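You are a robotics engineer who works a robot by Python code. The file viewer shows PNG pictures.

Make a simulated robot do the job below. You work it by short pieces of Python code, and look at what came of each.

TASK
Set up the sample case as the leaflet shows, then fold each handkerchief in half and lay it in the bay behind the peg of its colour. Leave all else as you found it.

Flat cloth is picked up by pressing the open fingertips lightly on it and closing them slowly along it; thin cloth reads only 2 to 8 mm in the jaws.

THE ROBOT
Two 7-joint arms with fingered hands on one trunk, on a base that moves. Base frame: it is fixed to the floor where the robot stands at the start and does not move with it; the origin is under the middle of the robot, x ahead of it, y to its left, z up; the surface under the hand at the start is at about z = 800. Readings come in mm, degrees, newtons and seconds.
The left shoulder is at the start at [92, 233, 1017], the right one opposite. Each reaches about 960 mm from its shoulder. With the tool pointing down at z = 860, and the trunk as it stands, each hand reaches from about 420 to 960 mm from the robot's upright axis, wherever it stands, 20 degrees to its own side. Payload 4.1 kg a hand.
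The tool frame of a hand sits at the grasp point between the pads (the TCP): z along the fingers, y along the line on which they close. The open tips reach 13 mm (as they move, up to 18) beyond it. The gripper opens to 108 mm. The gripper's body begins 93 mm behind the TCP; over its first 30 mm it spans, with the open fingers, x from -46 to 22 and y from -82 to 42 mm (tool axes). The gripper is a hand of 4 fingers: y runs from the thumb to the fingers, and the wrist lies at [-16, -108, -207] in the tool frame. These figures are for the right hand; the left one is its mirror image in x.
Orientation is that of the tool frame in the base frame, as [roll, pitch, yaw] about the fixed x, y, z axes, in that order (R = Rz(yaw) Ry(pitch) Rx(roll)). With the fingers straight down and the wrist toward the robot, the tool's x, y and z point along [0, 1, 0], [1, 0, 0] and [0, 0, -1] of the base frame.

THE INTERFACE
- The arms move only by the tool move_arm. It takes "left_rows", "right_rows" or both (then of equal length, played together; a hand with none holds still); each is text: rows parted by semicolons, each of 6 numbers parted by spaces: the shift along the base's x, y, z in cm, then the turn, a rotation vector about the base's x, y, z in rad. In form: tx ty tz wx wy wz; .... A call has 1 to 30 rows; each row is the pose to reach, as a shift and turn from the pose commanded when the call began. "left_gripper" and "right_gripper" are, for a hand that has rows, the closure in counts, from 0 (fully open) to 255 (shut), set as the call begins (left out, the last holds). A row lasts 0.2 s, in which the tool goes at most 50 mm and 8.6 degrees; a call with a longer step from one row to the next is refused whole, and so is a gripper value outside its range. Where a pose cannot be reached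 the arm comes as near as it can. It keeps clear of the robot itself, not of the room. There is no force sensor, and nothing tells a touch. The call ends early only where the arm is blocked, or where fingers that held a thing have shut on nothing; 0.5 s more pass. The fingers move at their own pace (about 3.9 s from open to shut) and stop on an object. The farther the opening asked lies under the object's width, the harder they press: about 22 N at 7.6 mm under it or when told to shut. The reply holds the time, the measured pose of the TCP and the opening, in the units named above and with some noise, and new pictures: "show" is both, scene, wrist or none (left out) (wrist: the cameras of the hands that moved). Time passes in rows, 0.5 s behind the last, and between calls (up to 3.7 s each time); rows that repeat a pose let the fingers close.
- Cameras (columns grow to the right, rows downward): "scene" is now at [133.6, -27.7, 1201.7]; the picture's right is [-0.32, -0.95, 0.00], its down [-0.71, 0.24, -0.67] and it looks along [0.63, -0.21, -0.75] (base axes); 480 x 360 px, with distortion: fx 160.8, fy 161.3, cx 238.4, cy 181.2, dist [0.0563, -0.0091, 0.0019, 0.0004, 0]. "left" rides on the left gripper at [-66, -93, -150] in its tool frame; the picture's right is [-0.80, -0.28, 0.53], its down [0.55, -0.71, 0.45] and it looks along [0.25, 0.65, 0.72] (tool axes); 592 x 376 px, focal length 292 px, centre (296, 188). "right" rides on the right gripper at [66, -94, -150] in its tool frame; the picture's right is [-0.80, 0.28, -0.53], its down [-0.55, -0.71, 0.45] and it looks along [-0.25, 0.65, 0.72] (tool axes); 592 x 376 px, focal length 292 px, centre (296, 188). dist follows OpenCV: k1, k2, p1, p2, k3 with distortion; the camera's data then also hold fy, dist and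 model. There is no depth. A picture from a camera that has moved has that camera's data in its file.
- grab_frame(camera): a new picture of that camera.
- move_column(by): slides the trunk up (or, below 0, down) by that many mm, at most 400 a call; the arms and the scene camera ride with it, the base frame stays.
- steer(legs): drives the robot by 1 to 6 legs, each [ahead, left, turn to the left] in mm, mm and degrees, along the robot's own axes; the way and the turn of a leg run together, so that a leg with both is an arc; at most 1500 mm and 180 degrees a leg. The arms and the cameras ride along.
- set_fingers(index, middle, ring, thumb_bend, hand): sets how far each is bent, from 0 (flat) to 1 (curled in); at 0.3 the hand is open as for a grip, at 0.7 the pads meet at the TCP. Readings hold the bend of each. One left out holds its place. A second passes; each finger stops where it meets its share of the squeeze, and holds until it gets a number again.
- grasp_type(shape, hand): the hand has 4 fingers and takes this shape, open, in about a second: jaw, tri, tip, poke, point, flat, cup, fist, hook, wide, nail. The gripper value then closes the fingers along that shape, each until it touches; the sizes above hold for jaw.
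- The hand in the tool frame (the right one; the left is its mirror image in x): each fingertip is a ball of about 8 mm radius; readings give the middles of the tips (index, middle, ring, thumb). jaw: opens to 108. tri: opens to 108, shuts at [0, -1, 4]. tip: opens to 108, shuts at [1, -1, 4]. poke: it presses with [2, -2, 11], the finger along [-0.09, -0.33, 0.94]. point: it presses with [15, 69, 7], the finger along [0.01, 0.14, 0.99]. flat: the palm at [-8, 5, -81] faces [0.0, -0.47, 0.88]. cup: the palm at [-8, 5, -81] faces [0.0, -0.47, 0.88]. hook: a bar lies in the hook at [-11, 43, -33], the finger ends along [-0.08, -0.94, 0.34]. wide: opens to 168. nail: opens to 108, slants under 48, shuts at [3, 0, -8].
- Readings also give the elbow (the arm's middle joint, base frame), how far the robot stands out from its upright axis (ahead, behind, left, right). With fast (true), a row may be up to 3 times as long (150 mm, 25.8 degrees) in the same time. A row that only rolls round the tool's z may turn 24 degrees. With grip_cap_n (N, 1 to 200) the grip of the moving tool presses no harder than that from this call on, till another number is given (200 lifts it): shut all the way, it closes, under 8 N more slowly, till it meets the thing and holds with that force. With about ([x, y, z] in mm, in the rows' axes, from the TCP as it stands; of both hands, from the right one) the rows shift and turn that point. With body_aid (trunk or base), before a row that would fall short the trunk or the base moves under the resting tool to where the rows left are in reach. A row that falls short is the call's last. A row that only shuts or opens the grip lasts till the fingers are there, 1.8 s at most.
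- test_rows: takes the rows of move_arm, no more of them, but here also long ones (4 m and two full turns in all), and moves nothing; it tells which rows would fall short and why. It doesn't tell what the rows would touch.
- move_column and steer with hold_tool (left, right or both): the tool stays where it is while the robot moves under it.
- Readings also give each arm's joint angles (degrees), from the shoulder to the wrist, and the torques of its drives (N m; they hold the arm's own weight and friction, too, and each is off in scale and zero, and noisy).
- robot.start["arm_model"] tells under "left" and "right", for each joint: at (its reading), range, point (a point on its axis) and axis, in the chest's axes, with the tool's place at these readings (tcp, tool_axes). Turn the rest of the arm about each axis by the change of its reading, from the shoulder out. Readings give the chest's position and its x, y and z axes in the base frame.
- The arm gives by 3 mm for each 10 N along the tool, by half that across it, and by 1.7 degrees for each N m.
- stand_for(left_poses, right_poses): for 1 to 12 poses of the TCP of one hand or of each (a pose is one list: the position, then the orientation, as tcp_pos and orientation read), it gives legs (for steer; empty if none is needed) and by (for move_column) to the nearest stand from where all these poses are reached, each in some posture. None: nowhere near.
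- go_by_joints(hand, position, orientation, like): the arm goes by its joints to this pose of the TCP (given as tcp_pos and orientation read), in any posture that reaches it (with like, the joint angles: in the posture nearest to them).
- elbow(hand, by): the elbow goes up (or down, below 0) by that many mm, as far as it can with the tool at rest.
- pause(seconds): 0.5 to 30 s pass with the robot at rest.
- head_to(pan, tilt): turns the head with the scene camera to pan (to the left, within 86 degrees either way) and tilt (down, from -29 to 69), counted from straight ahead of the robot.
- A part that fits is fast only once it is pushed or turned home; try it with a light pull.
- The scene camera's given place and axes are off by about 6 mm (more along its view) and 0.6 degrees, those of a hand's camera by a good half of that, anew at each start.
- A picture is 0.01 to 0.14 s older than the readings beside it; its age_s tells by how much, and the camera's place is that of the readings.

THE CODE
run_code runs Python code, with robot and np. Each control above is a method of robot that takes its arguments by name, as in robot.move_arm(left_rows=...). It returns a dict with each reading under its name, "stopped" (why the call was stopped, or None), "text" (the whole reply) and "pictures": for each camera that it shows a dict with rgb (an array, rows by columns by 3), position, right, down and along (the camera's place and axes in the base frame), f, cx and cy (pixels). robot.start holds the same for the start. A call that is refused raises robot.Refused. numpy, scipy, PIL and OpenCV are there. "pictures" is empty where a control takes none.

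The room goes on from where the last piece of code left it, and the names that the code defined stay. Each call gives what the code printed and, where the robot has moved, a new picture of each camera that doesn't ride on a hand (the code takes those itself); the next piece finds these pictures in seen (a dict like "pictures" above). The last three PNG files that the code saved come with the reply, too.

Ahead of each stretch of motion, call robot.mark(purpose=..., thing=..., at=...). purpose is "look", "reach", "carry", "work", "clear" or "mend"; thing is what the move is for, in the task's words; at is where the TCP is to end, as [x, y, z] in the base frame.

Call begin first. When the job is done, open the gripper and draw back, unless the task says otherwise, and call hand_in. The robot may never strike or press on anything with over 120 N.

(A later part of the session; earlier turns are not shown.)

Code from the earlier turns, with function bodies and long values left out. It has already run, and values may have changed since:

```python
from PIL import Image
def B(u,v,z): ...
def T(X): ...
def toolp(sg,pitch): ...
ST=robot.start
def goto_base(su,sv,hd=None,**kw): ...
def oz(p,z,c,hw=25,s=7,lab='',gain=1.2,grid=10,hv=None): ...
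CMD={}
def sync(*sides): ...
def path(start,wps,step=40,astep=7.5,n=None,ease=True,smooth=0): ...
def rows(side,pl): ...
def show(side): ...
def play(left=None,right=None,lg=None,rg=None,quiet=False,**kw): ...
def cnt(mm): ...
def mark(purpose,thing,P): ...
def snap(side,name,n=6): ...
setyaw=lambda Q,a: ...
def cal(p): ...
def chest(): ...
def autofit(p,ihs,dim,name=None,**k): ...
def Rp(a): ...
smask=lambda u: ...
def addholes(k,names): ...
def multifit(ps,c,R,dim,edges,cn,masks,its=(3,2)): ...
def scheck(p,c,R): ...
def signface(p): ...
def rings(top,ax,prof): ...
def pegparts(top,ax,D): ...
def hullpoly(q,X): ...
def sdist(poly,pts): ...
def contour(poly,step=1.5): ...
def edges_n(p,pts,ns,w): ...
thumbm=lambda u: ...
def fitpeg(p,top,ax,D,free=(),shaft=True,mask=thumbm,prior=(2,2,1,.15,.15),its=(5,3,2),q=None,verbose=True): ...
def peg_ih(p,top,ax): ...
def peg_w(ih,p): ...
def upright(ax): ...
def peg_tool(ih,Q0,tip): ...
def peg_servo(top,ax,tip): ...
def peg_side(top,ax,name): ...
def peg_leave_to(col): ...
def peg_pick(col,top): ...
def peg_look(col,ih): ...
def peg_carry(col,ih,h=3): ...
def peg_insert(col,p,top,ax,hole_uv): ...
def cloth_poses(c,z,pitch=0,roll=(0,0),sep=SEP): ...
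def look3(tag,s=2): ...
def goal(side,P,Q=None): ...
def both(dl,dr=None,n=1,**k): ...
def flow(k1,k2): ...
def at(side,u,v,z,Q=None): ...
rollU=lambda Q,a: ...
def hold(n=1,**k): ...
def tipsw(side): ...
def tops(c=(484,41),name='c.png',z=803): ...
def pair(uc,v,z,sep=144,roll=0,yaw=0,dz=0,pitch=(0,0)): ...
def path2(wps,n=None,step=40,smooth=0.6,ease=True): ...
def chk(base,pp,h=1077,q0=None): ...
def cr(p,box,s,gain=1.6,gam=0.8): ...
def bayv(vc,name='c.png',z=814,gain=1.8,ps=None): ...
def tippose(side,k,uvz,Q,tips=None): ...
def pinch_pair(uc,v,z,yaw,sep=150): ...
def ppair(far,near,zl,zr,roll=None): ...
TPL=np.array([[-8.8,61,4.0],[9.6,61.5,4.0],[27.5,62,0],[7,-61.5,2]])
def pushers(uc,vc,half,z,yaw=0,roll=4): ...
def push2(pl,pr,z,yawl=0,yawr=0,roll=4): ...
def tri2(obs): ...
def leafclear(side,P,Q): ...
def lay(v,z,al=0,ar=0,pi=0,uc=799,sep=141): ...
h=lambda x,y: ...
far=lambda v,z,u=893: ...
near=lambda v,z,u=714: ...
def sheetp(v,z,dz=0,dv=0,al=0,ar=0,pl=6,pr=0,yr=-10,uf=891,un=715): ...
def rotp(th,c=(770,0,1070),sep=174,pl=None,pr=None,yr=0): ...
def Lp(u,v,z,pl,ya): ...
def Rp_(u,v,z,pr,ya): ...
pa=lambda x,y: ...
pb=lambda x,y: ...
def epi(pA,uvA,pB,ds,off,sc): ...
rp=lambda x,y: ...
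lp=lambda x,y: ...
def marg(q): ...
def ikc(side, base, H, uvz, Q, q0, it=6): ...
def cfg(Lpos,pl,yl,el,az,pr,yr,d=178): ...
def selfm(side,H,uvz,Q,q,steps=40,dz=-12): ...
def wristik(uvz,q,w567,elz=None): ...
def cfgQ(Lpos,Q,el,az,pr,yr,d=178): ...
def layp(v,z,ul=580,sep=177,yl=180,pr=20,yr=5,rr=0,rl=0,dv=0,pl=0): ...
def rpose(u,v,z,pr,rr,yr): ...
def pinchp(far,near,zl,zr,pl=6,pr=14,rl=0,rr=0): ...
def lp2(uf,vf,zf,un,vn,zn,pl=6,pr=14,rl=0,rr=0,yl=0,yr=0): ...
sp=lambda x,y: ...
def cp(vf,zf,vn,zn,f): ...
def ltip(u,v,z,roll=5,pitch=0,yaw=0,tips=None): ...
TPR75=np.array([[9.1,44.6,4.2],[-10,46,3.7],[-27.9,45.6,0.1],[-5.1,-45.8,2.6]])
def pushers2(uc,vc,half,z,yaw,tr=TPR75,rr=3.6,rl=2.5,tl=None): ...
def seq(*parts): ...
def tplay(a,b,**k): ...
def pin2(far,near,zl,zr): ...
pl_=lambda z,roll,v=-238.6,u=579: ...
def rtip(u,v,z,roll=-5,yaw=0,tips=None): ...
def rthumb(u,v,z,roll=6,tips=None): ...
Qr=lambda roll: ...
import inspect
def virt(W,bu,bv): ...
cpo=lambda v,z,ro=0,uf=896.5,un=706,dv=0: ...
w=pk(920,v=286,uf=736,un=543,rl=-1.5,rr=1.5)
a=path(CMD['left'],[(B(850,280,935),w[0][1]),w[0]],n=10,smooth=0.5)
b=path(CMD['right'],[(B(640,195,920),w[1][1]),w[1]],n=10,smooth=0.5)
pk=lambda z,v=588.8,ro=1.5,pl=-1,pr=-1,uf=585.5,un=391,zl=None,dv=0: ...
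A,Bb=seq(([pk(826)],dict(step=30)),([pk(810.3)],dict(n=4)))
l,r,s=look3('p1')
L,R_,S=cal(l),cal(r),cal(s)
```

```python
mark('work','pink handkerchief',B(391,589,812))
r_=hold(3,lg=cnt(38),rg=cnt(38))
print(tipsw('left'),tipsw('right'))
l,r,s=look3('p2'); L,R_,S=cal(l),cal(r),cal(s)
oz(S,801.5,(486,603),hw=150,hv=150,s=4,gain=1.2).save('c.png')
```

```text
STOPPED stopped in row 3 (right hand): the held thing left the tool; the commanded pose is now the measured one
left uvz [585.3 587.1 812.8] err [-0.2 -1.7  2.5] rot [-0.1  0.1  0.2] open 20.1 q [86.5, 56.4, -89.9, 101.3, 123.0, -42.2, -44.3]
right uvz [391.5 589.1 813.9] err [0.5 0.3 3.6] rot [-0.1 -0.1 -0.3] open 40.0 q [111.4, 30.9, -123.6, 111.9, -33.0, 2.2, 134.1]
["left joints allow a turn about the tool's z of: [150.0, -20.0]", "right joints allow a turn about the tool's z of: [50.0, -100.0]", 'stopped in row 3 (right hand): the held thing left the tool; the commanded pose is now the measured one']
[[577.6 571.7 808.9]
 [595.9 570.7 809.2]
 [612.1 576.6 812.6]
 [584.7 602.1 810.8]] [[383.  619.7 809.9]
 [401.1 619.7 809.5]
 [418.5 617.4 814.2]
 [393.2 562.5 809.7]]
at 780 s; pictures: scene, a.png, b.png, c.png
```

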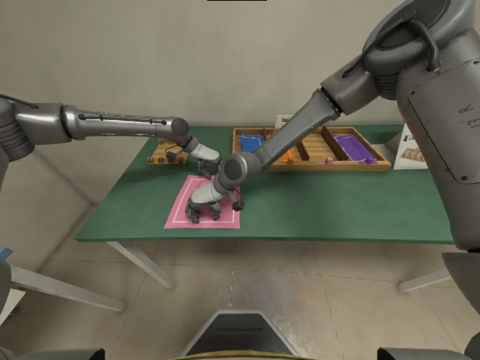

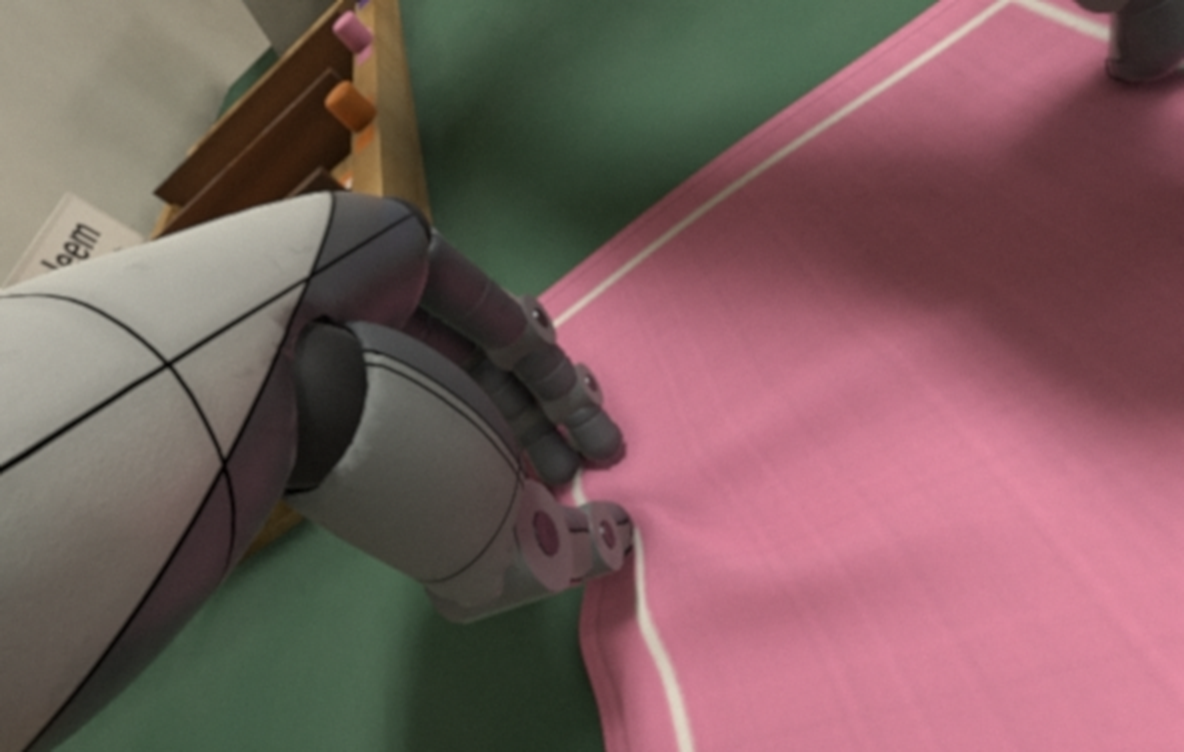

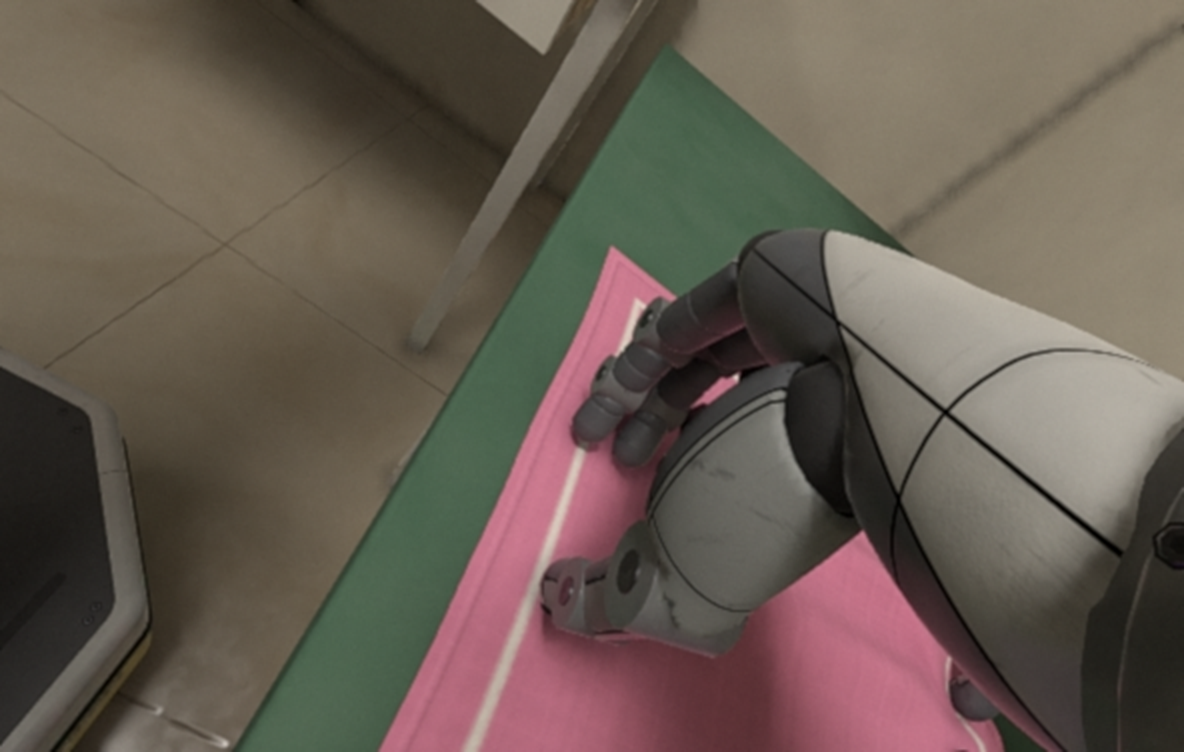

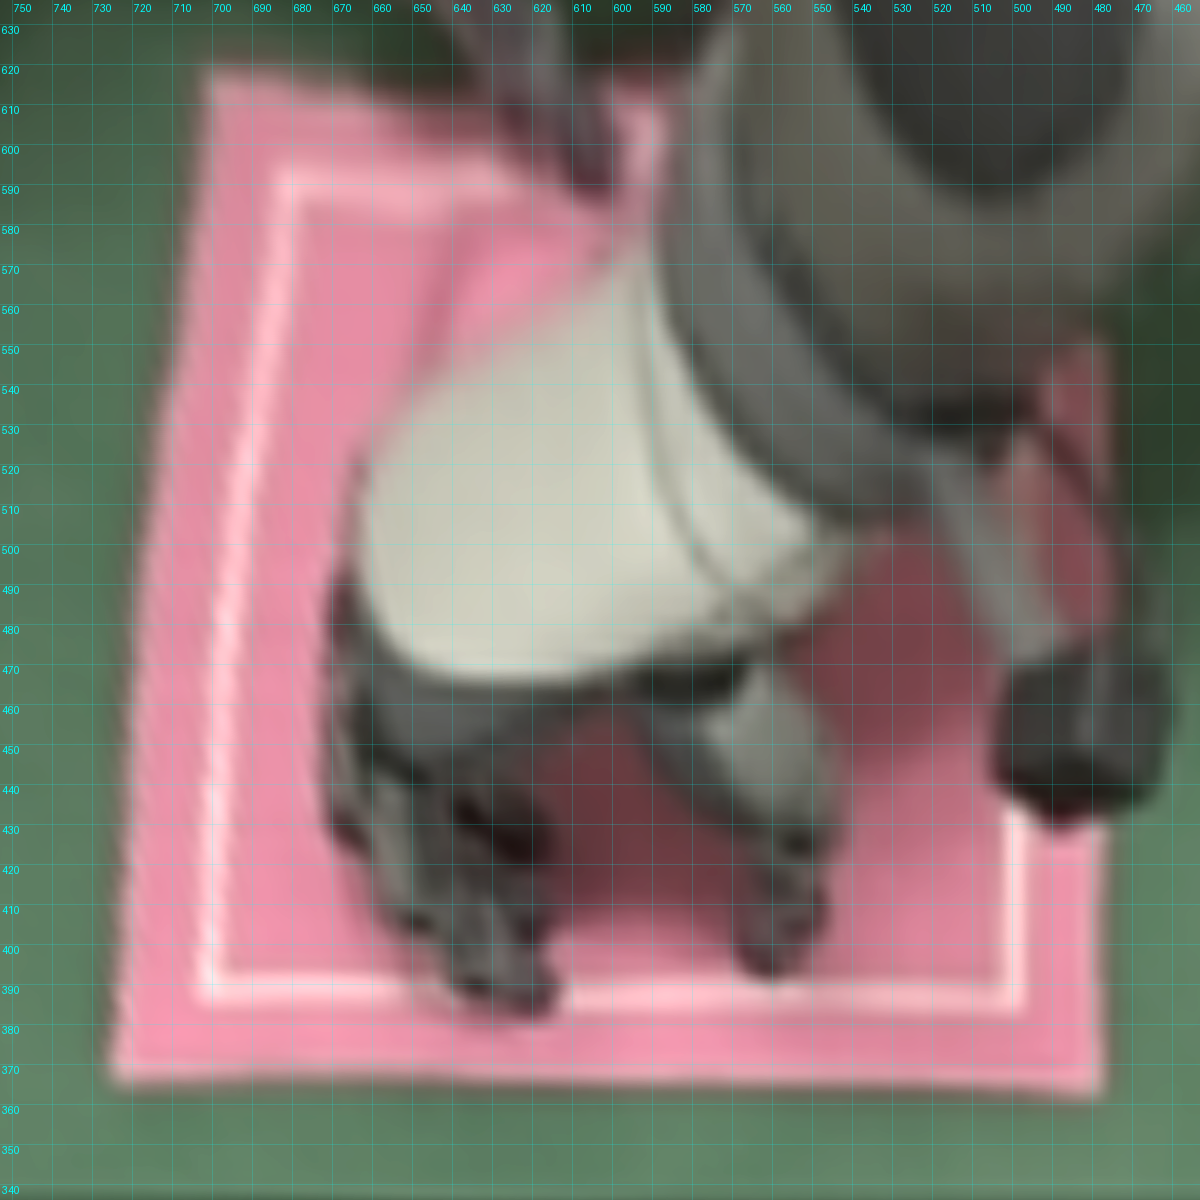

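```python
print(r_['text'])
cr(l,(240,170,420,376),5,1.7).save('a.png')
cr(r,(420,290,540,376),9,1.7).save('b.png')
oz(L,802,(520,580),hw=120,hv=120,s=5,gain=1.5).save('c.png')
```

```text
time_s: 780.1
left_tcp_pos: [756.8, 338.4, 812.8]
left_orientation: [178.4, 1.1, -20.8]
left_opening: 20.1
left_shape: jaw
left_bend: [0.65, 0.64, 0.68, 0.62]
left_fingertips: [[-7.6, 15.3, 4.5], [10.6, 16.4, 3.9], [26.8, 10.6, 0.0], [-0.5, -15.0, 1.6]]
left_joint angles: [86.5, 56.4, -89.9, 101.3, 123.0, -42.2, -44.3]
left_joint torques: [22.27, 10.13, 6.22, -1.03, -0.37, -0.24, -0.03]
left_elbow: [680.0, 731.0, 1141.0]
right_tcp_pos: [576.6, 409.7, 813.9]
right_orientation: [178.6, -0.9, 158.7]
right_opening: 40.0
right_shape: jaw
right_bend: [0.53, 0.53, 0.56, 0.56]
right_fingertips: [[8.6, 30.4, 4.9], [-9.5, 30.5, 5.0], [-26.9, 28.4, 0.0], [-1.9, -26.7, 3.5]]
right_joint angles: [111.4, 30.9, -123.6, 111.9, -33.0, 2.2, 134.1]
right_joint torques: [20.45, 8.76, 4.05, -3.7, 0.21, -0.11, -0.17]
right_elbow: [466.0, 59.0, 1239.0]
left joints allow a turn about the tool's z of: [150.0, -20.0]
right joints allow a turn about the tool's z of: [50.0, -100.0]
trunk travel left (down, up): [-582.0, 358.0]
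robot x, y, heading: [141.4, 458.3, -21.3]
stands out: [690.0, 290.0, 530.0, 330.0]
chest position: [143.5, 459.8, 1075.2]
chest axes: [[0.9332, -0.3593, -0.0038], [0.3593, 0.9332, -0.0011], [0.0039, -0.0004, 1.0]]
head pan, tilt: [0.1, 44.9]
stopped in row 3 (right hand): the held thing left the tool; the commanded pose is now the measured one
at 780 s; pictures: a.png, b.png, c.png
```

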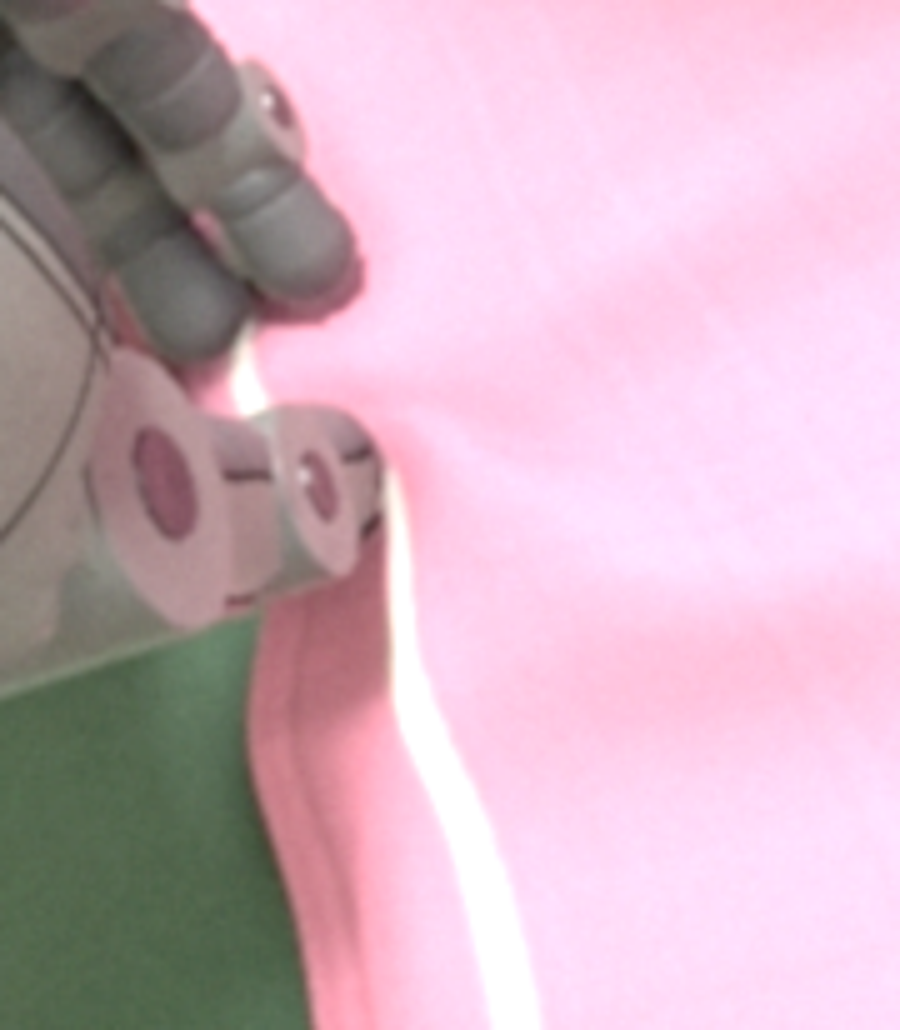

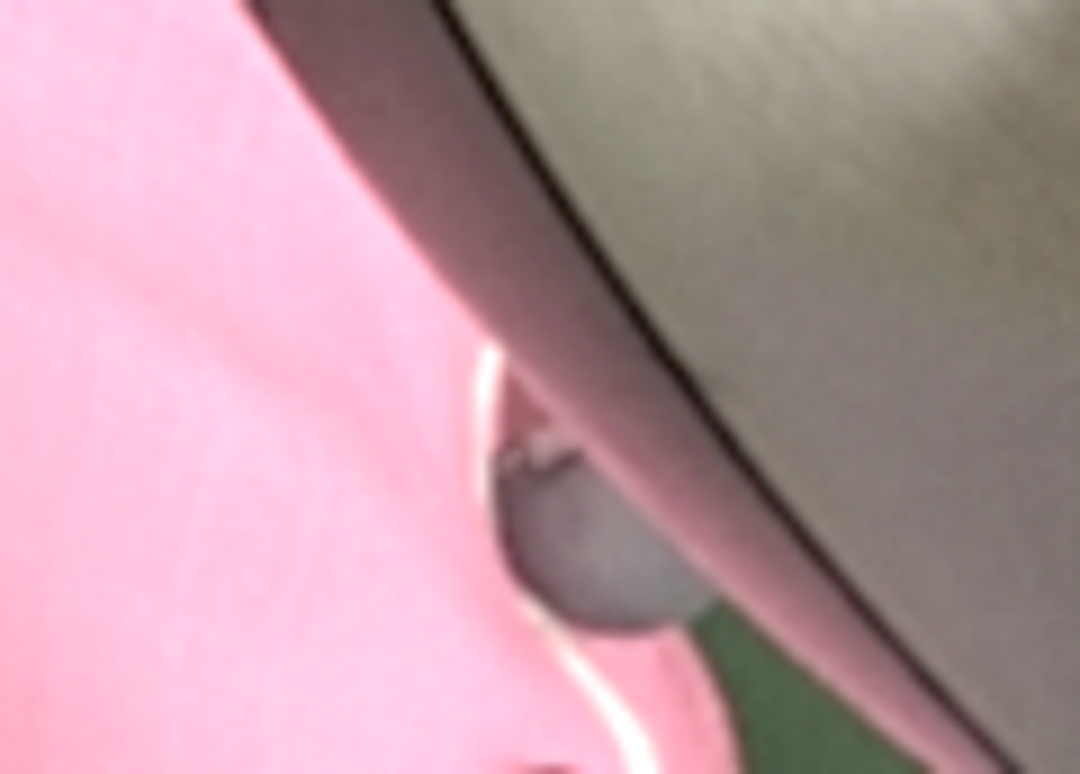

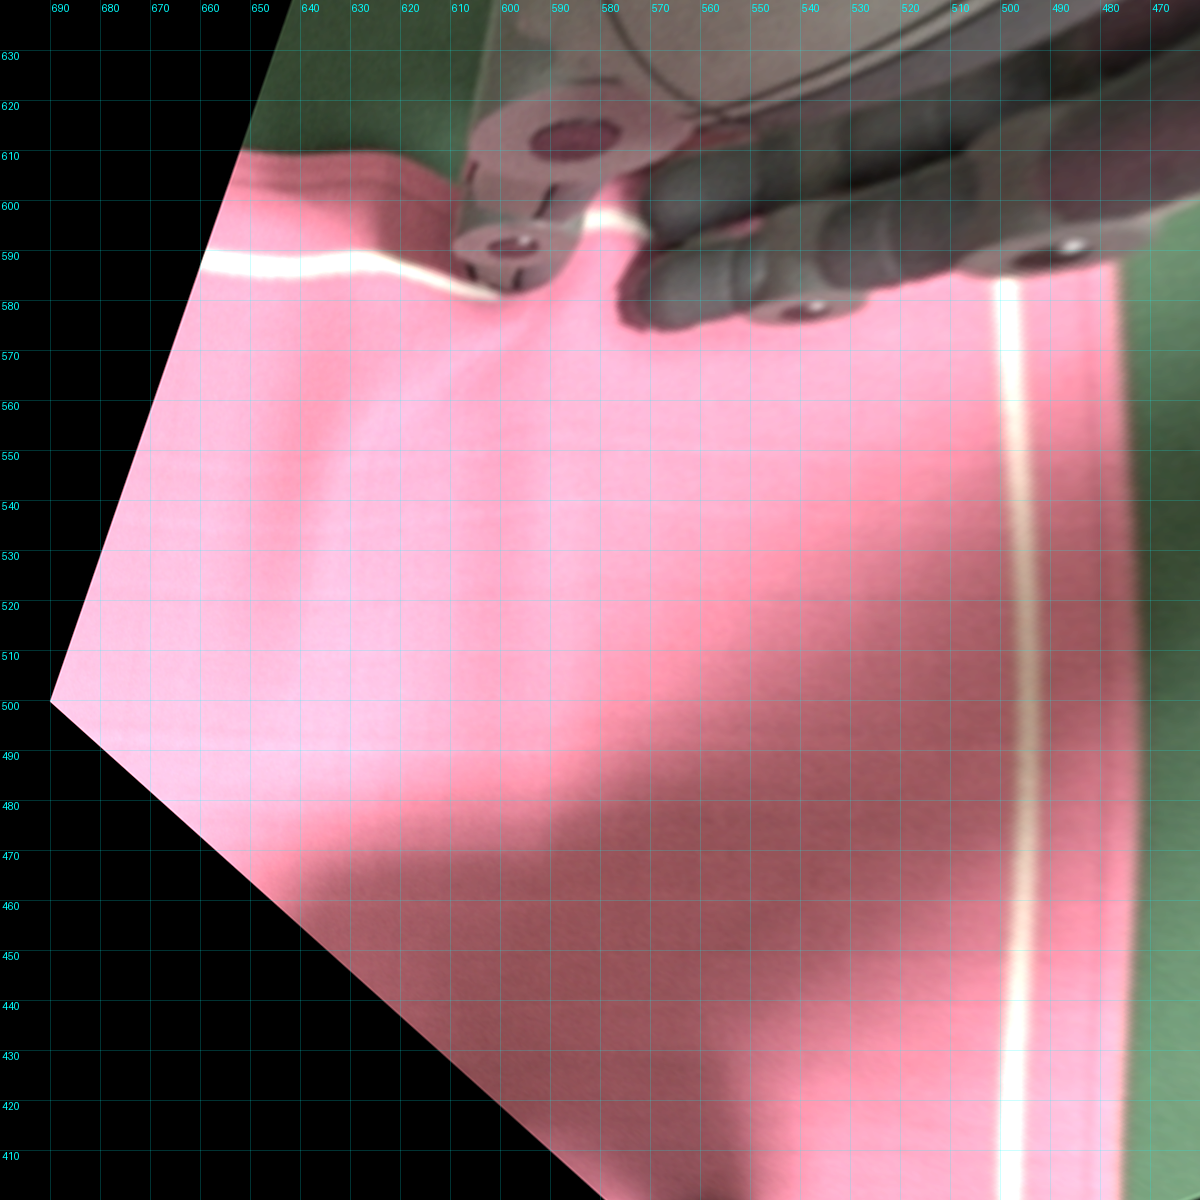

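```python
sync()
mark('mend','pink handkerchief',B(486,490,815))
up=lambda s_,dz:(CMD[s_][0]+np.array([0,0,dz]),CMD[s_][1])
r_=play(left=[up('left',d) for d in (4,12,24,32)],right=[up('right',d) for d in (4,12,24,32)])
print(r_['stopped'])
sync()
l,r,s=look3('p3'); L,R_,S=cal(l),cal(r),cal(s)
oz(S,801.5,(486,603),hw=150,hv=150,s=4,gain=1.2).save('c.png')
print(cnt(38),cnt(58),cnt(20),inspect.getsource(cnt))
```

```text
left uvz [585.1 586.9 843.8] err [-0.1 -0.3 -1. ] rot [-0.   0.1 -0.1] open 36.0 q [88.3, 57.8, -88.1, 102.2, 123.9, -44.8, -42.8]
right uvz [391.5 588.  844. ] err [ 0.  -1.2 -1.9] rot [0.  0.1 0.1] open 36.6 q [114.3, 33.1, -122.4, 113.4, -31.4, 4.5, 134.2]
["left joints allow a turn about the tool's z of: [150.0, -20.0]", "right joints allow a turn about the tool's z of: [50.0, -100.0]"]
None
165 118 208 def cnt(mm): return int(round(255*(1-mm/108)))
at 782 s; pictures: scene, a.png, b.png, c.png
```

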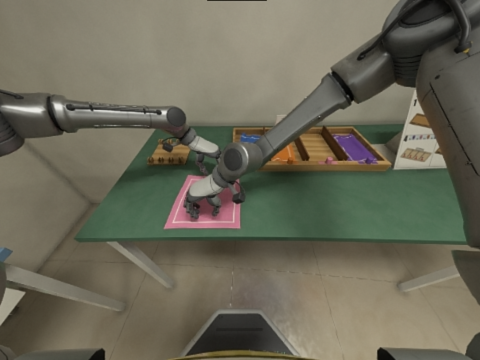

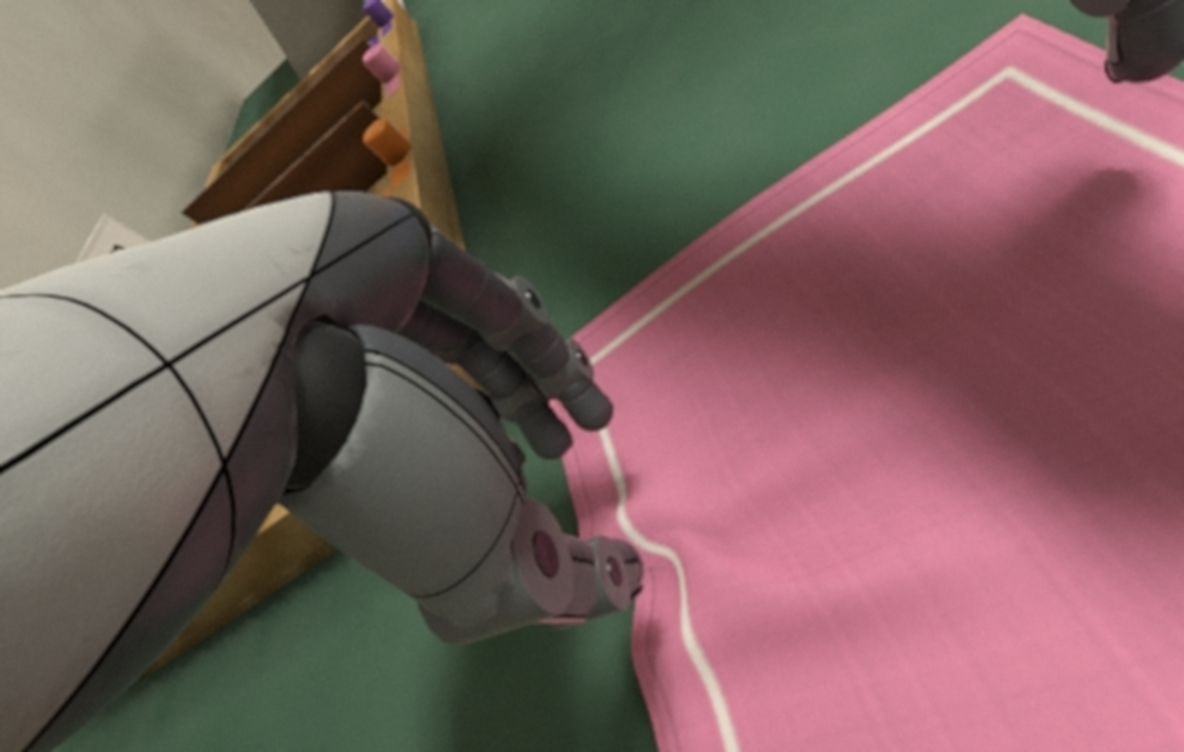

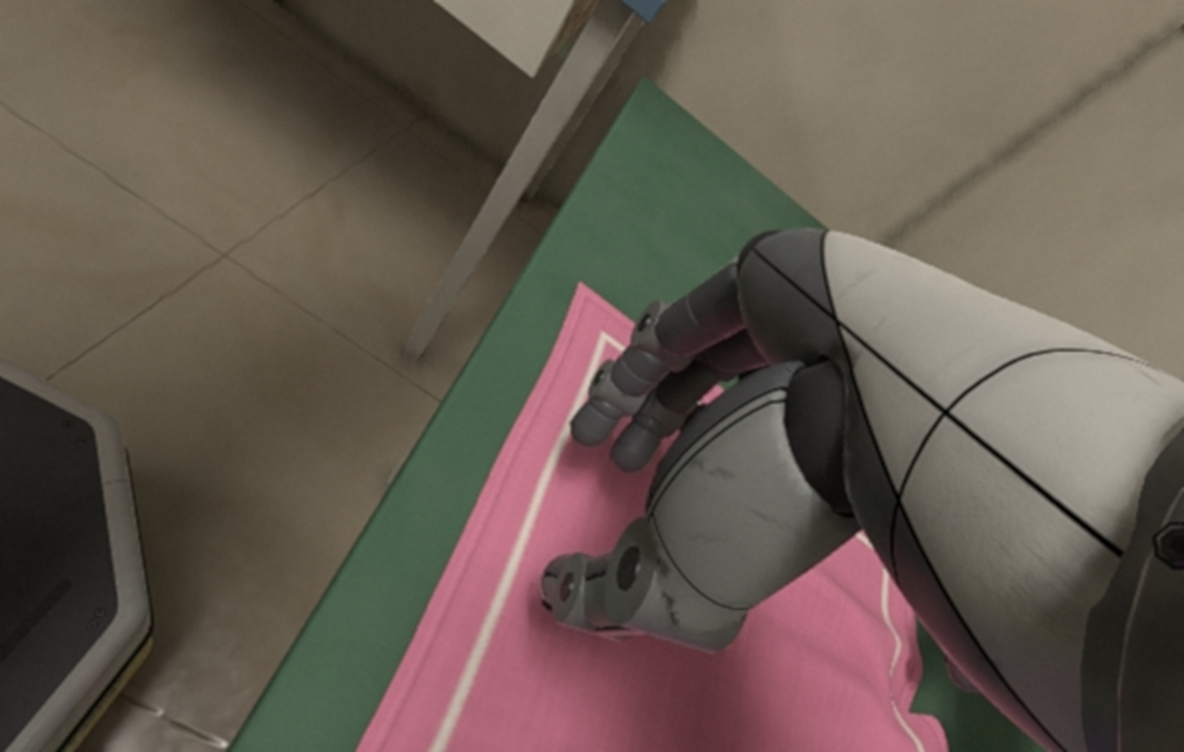

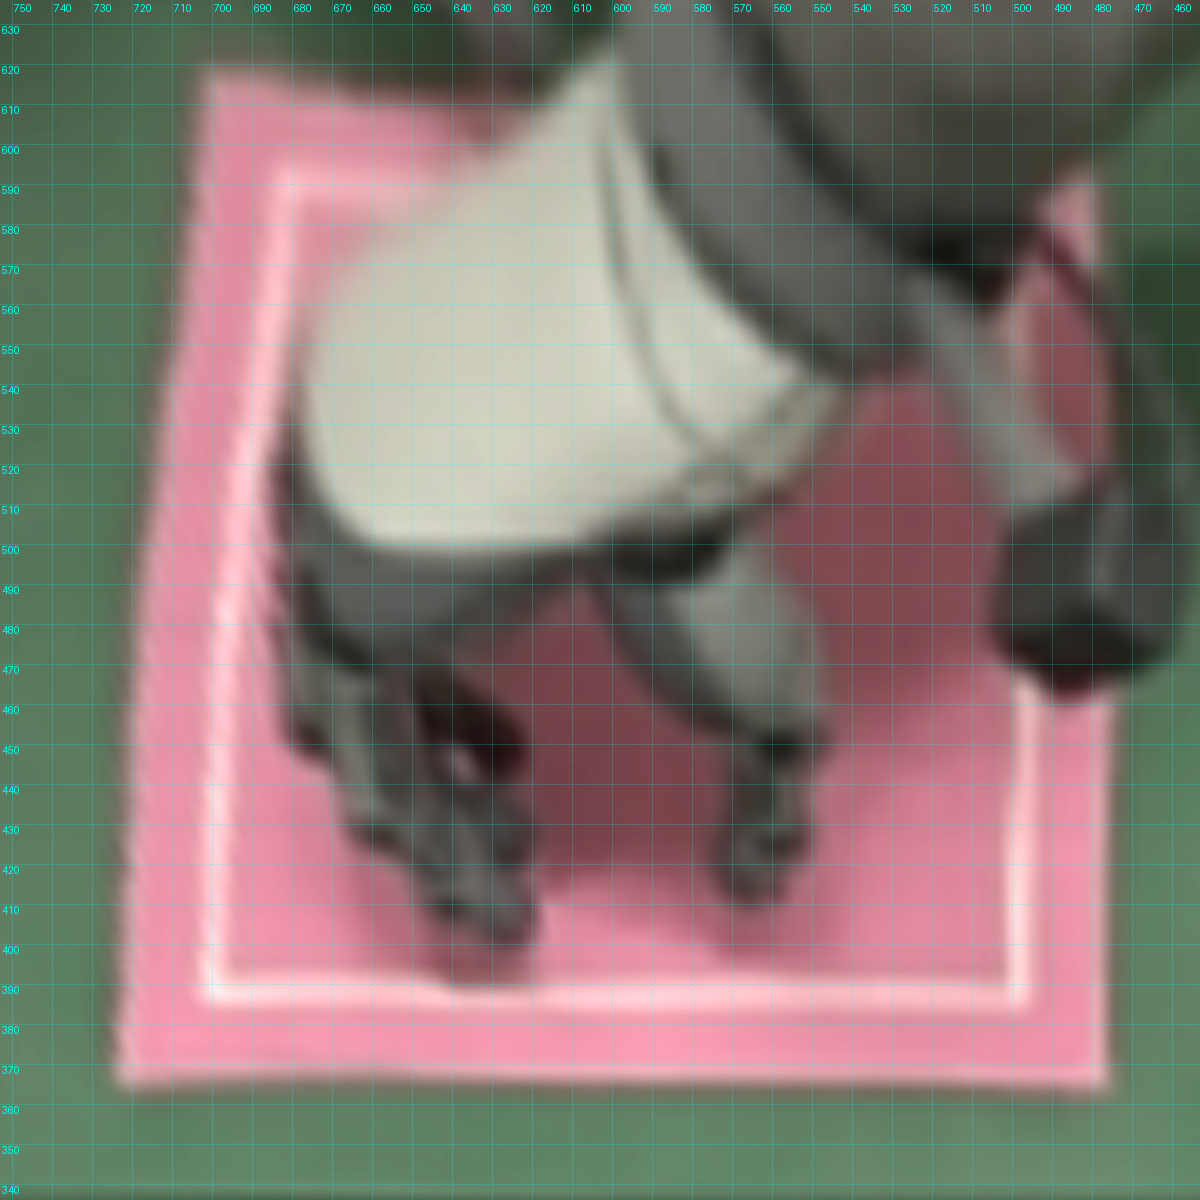

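```python
cr(l,(260,190,420,376),5,1.1).save('a.png')
cr(r,(390,260,500,376),9,1.3).save('b.png')
I1=oz(L,802,(570,600),hw=60,hv=70,s=5,gain=1.15); I2=oz(R_,802,(570,600),hw=60,hv=70,s=5,gain=1.3)
I=Image.new('RGB',(I1.width*2,I1.height)); I.paste(I1,(0,0)); I.paste(I2,(I1.width,0)); I.save('c.png')
print(T(L['position']),T(R_['position']))
```

```text
[522.6 685.1 989.3] [325.2 488.7 999.7]
at 782 s; pictures: a.png, b.png, c.png
```

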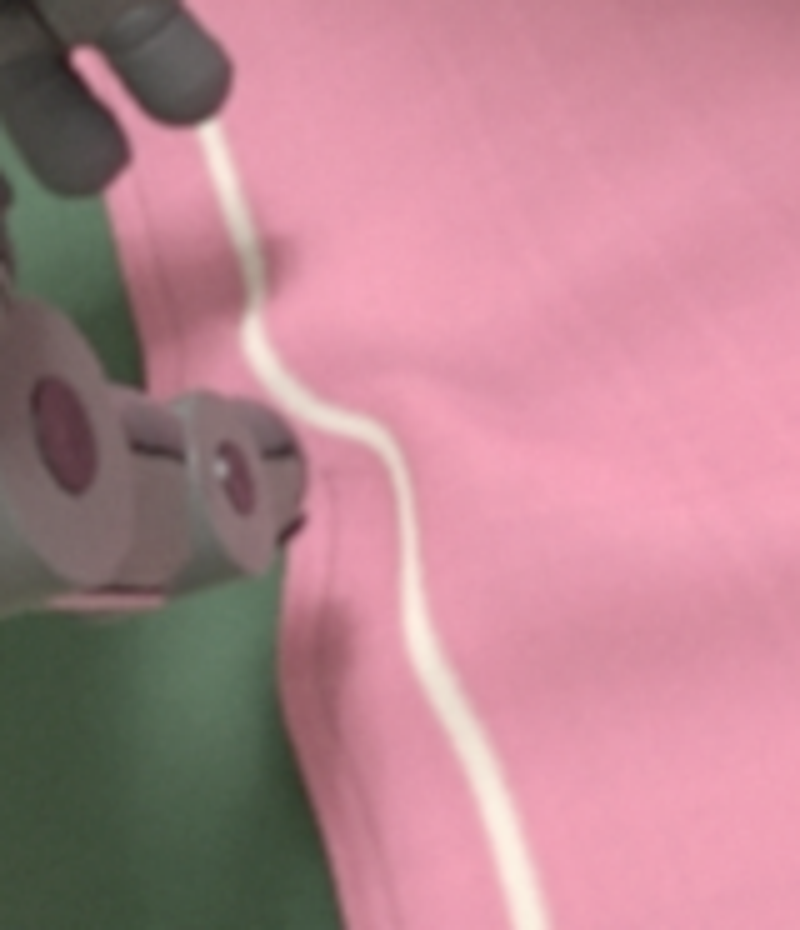

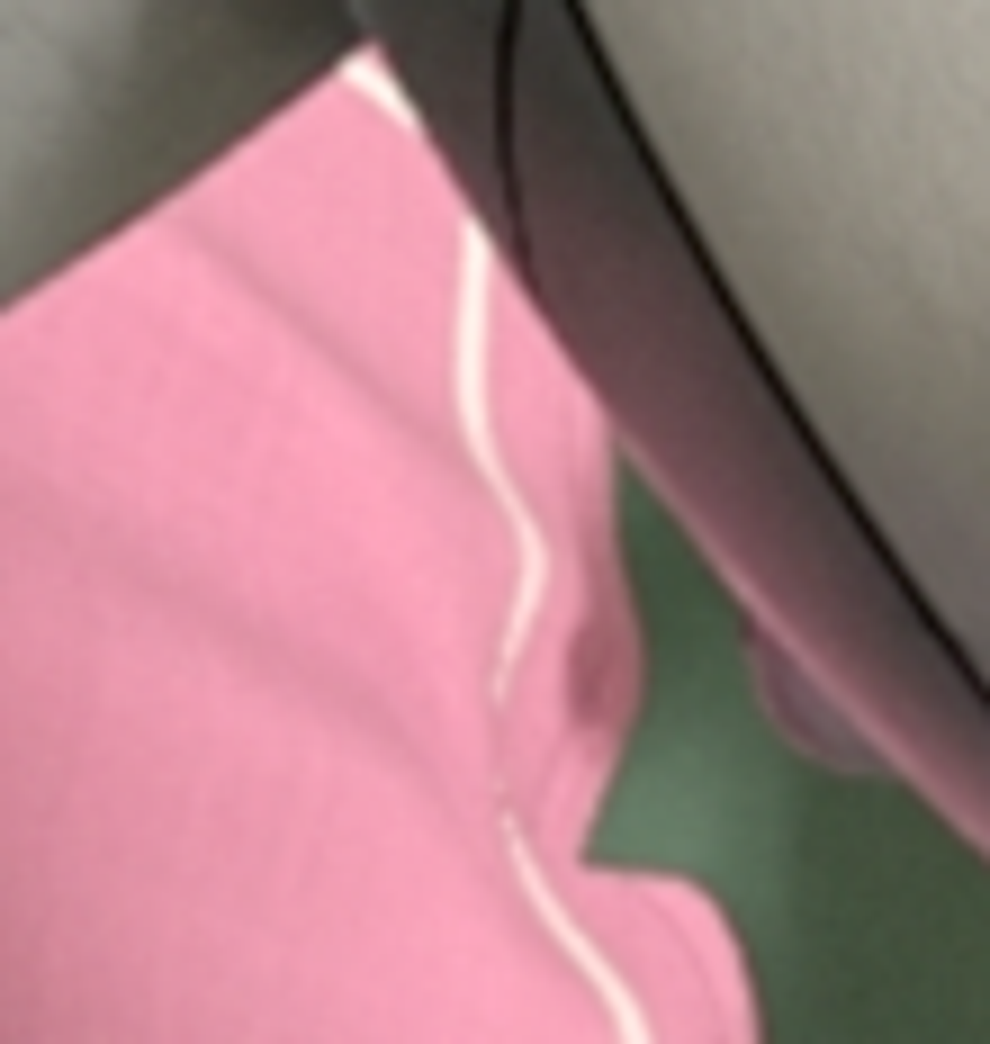

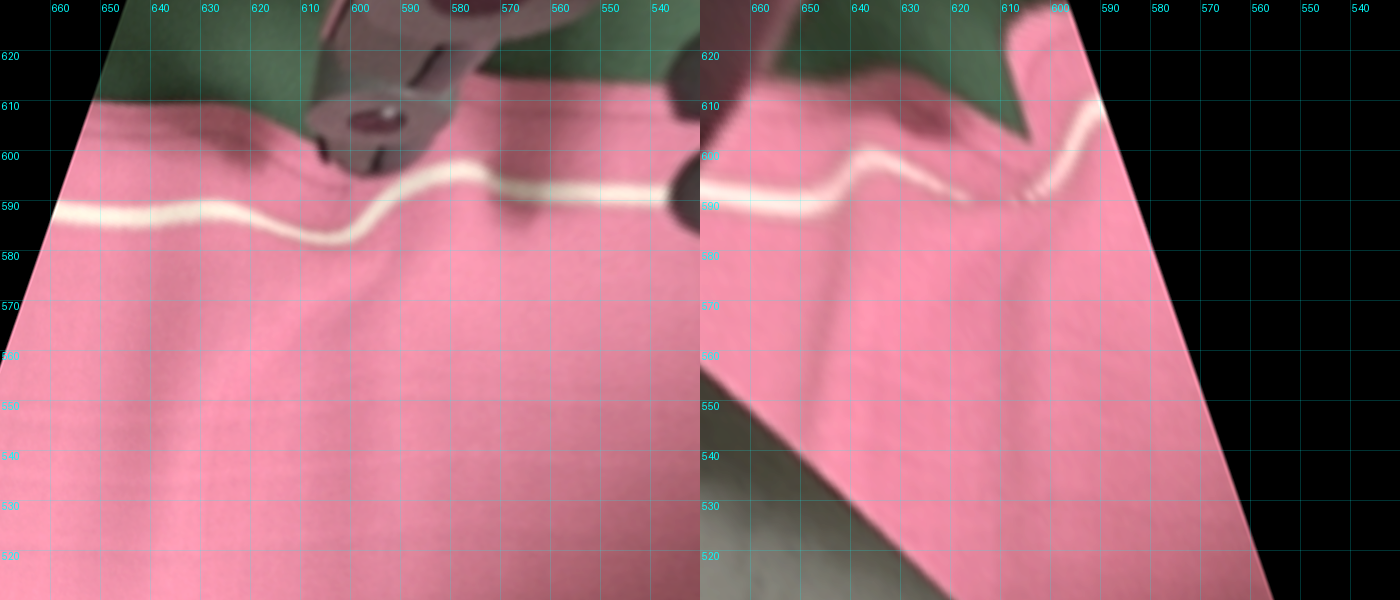

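```python
mark('reach','pink handkerchief',B(585,582,811))
pL=lambda z,v=582.5,u=584,ro=1.1,pl=-1:(B(u,v,z),setyaw(rollU(toolp(-1,pl),-ro),0))
a=path(CMD['left'],[pL(824)],n=3)+[pL(818),pL(813.5),pL(811)]
r_=play(left=a,lg=cnt(48))
print(r_['stopped'],tipsw('left'))
l,r,s=look3('p4'); L,R_,S=cal(l),cal(r),cal(s)
cr(l,(240,150,420,376),5,1.1).save('a.png')
cr(r,(390,260,500,376),9,1.3).save('b.png')
```

```text
left uvz [584.4 582.6 813.7] err [0.4 0.1 2.7] rot [ 0.1 -0.3  0.2] open 45.9 q [87.3, 56.0, -90.8, 102.0, 121.8, -41.5, -42.8]
["left joints allow a turn about the tool's z of: [150.0, -20.0]"]
None [[574.5 550.4 810.4]
 [593.3 551.6 810.3]
 [611.8 550.6 814.6]
 [586.5 615.1 809.9]]
at 783 s; pictures: scene, a.png, b.png
```

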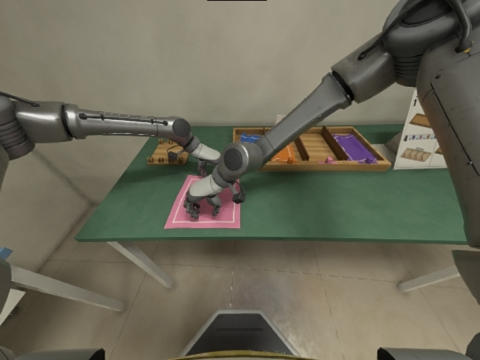

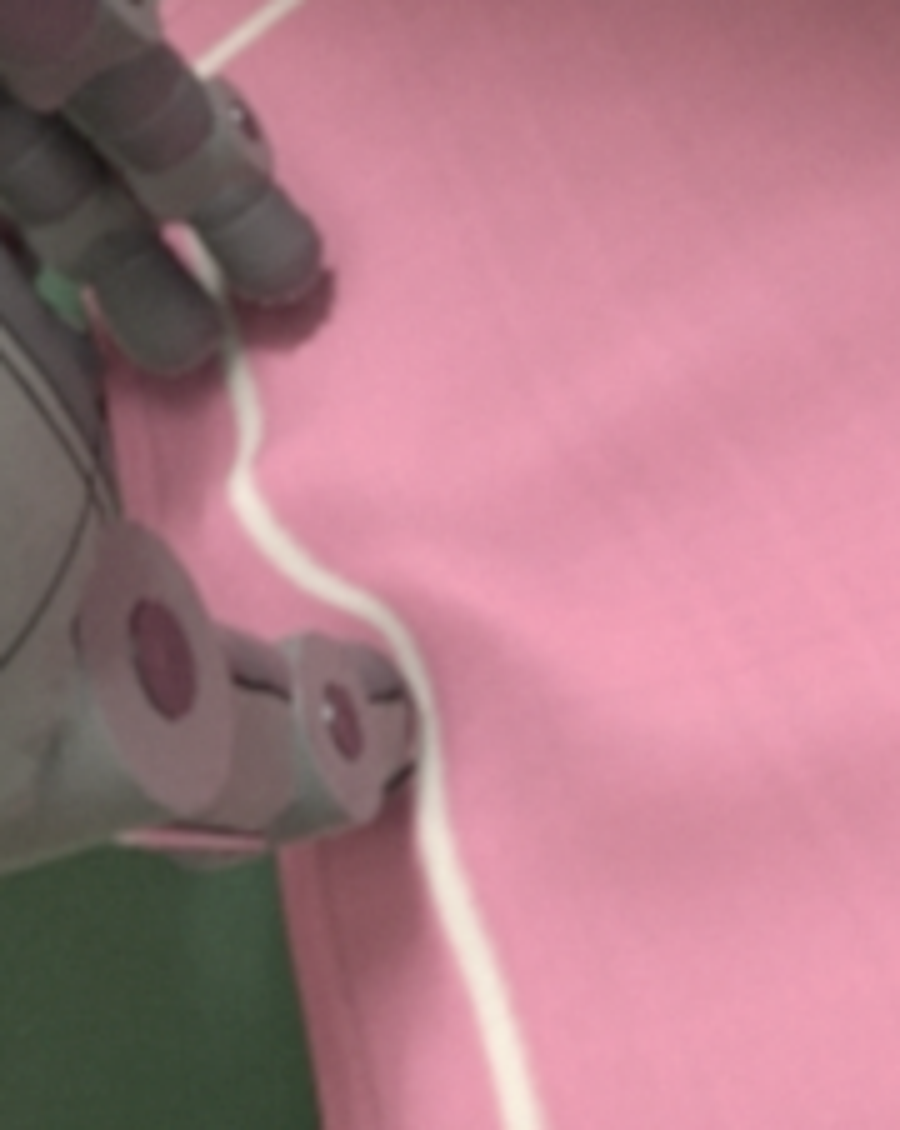

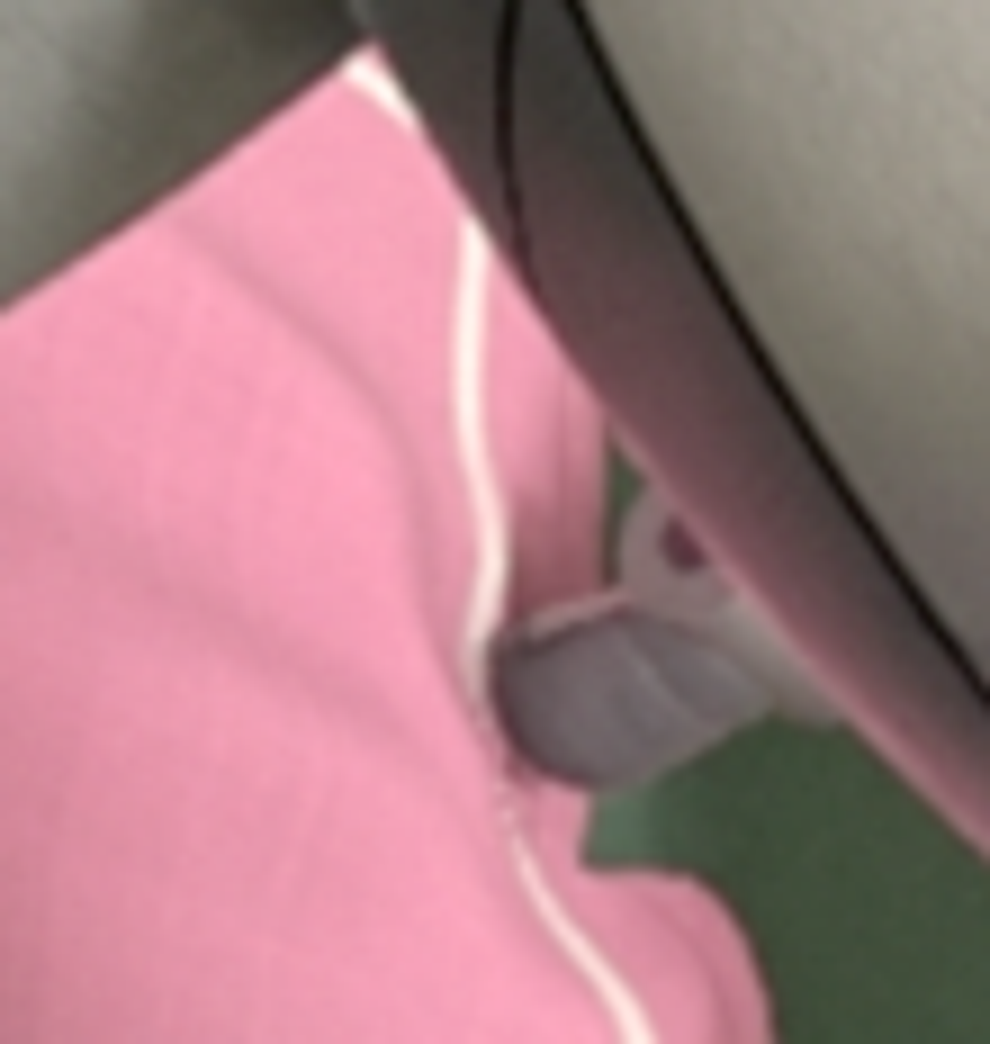

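```python
mark('work','pink handkerchief',B(585,582,811))
r_=play(left=[pL(810.5,ro=-0.5)]*2)
print(r_['stopped'],tipsw('left'))
l=snap('left','Lp5',4); cr(l,(240,150,420,376),5,1.1).save('c.png')
r_=play(left=[pL(810.5,ro=-0.5)]*3,lg=cnt(30))
print(r_['stopped'],tipsw('left'))
l,r,s=look3('p5'); L,R_,S=cal(l),cal(r),cal(s)
cr(l,(240,150,420,376),5,1.1).save('a.png')
cr(r,(390,260,500,376),9,1.3).save('b.png')
cr(snap('left','x',1),(0,0,592,376),2,1.1).save('d.png')
```

```text
left uvz [584.5 582.  813.2] err [ 0.5 -0.5  2.7] rot [-0.1 -0.3  0.2] open 45.9 q [88.2, 55.5, -91.7, 102.1, 120.8, -41.7, -41.4]
["left joints allow a turn about the tool's z of: [150.0, -20.0]"]
None [[576.  551.2 809. ]
 [593.4 551.1 809.1]
 [612.  550.  813.3]
 [586.6 614.6 810.2]]
left uvz [584.8 581.9 812.1] err [ 0.8 -0.6  1.6] rot [-0.2 -0.3  0.2] open 20.5 q [88.1, 55.5, -91.7, 102.1, 120.7, -41.5, -41.5]
["left joints allow a turn about the tool's z of: [150.0, -20.0]"]
None [[577.7 566.5 809.4]
 [594.8 562.  809.2]
 [611.7 568.2 812.4]
 [583.7 593.  809.7]]
at 786 s; pictures: scene, a.png, b.png, d.png
```

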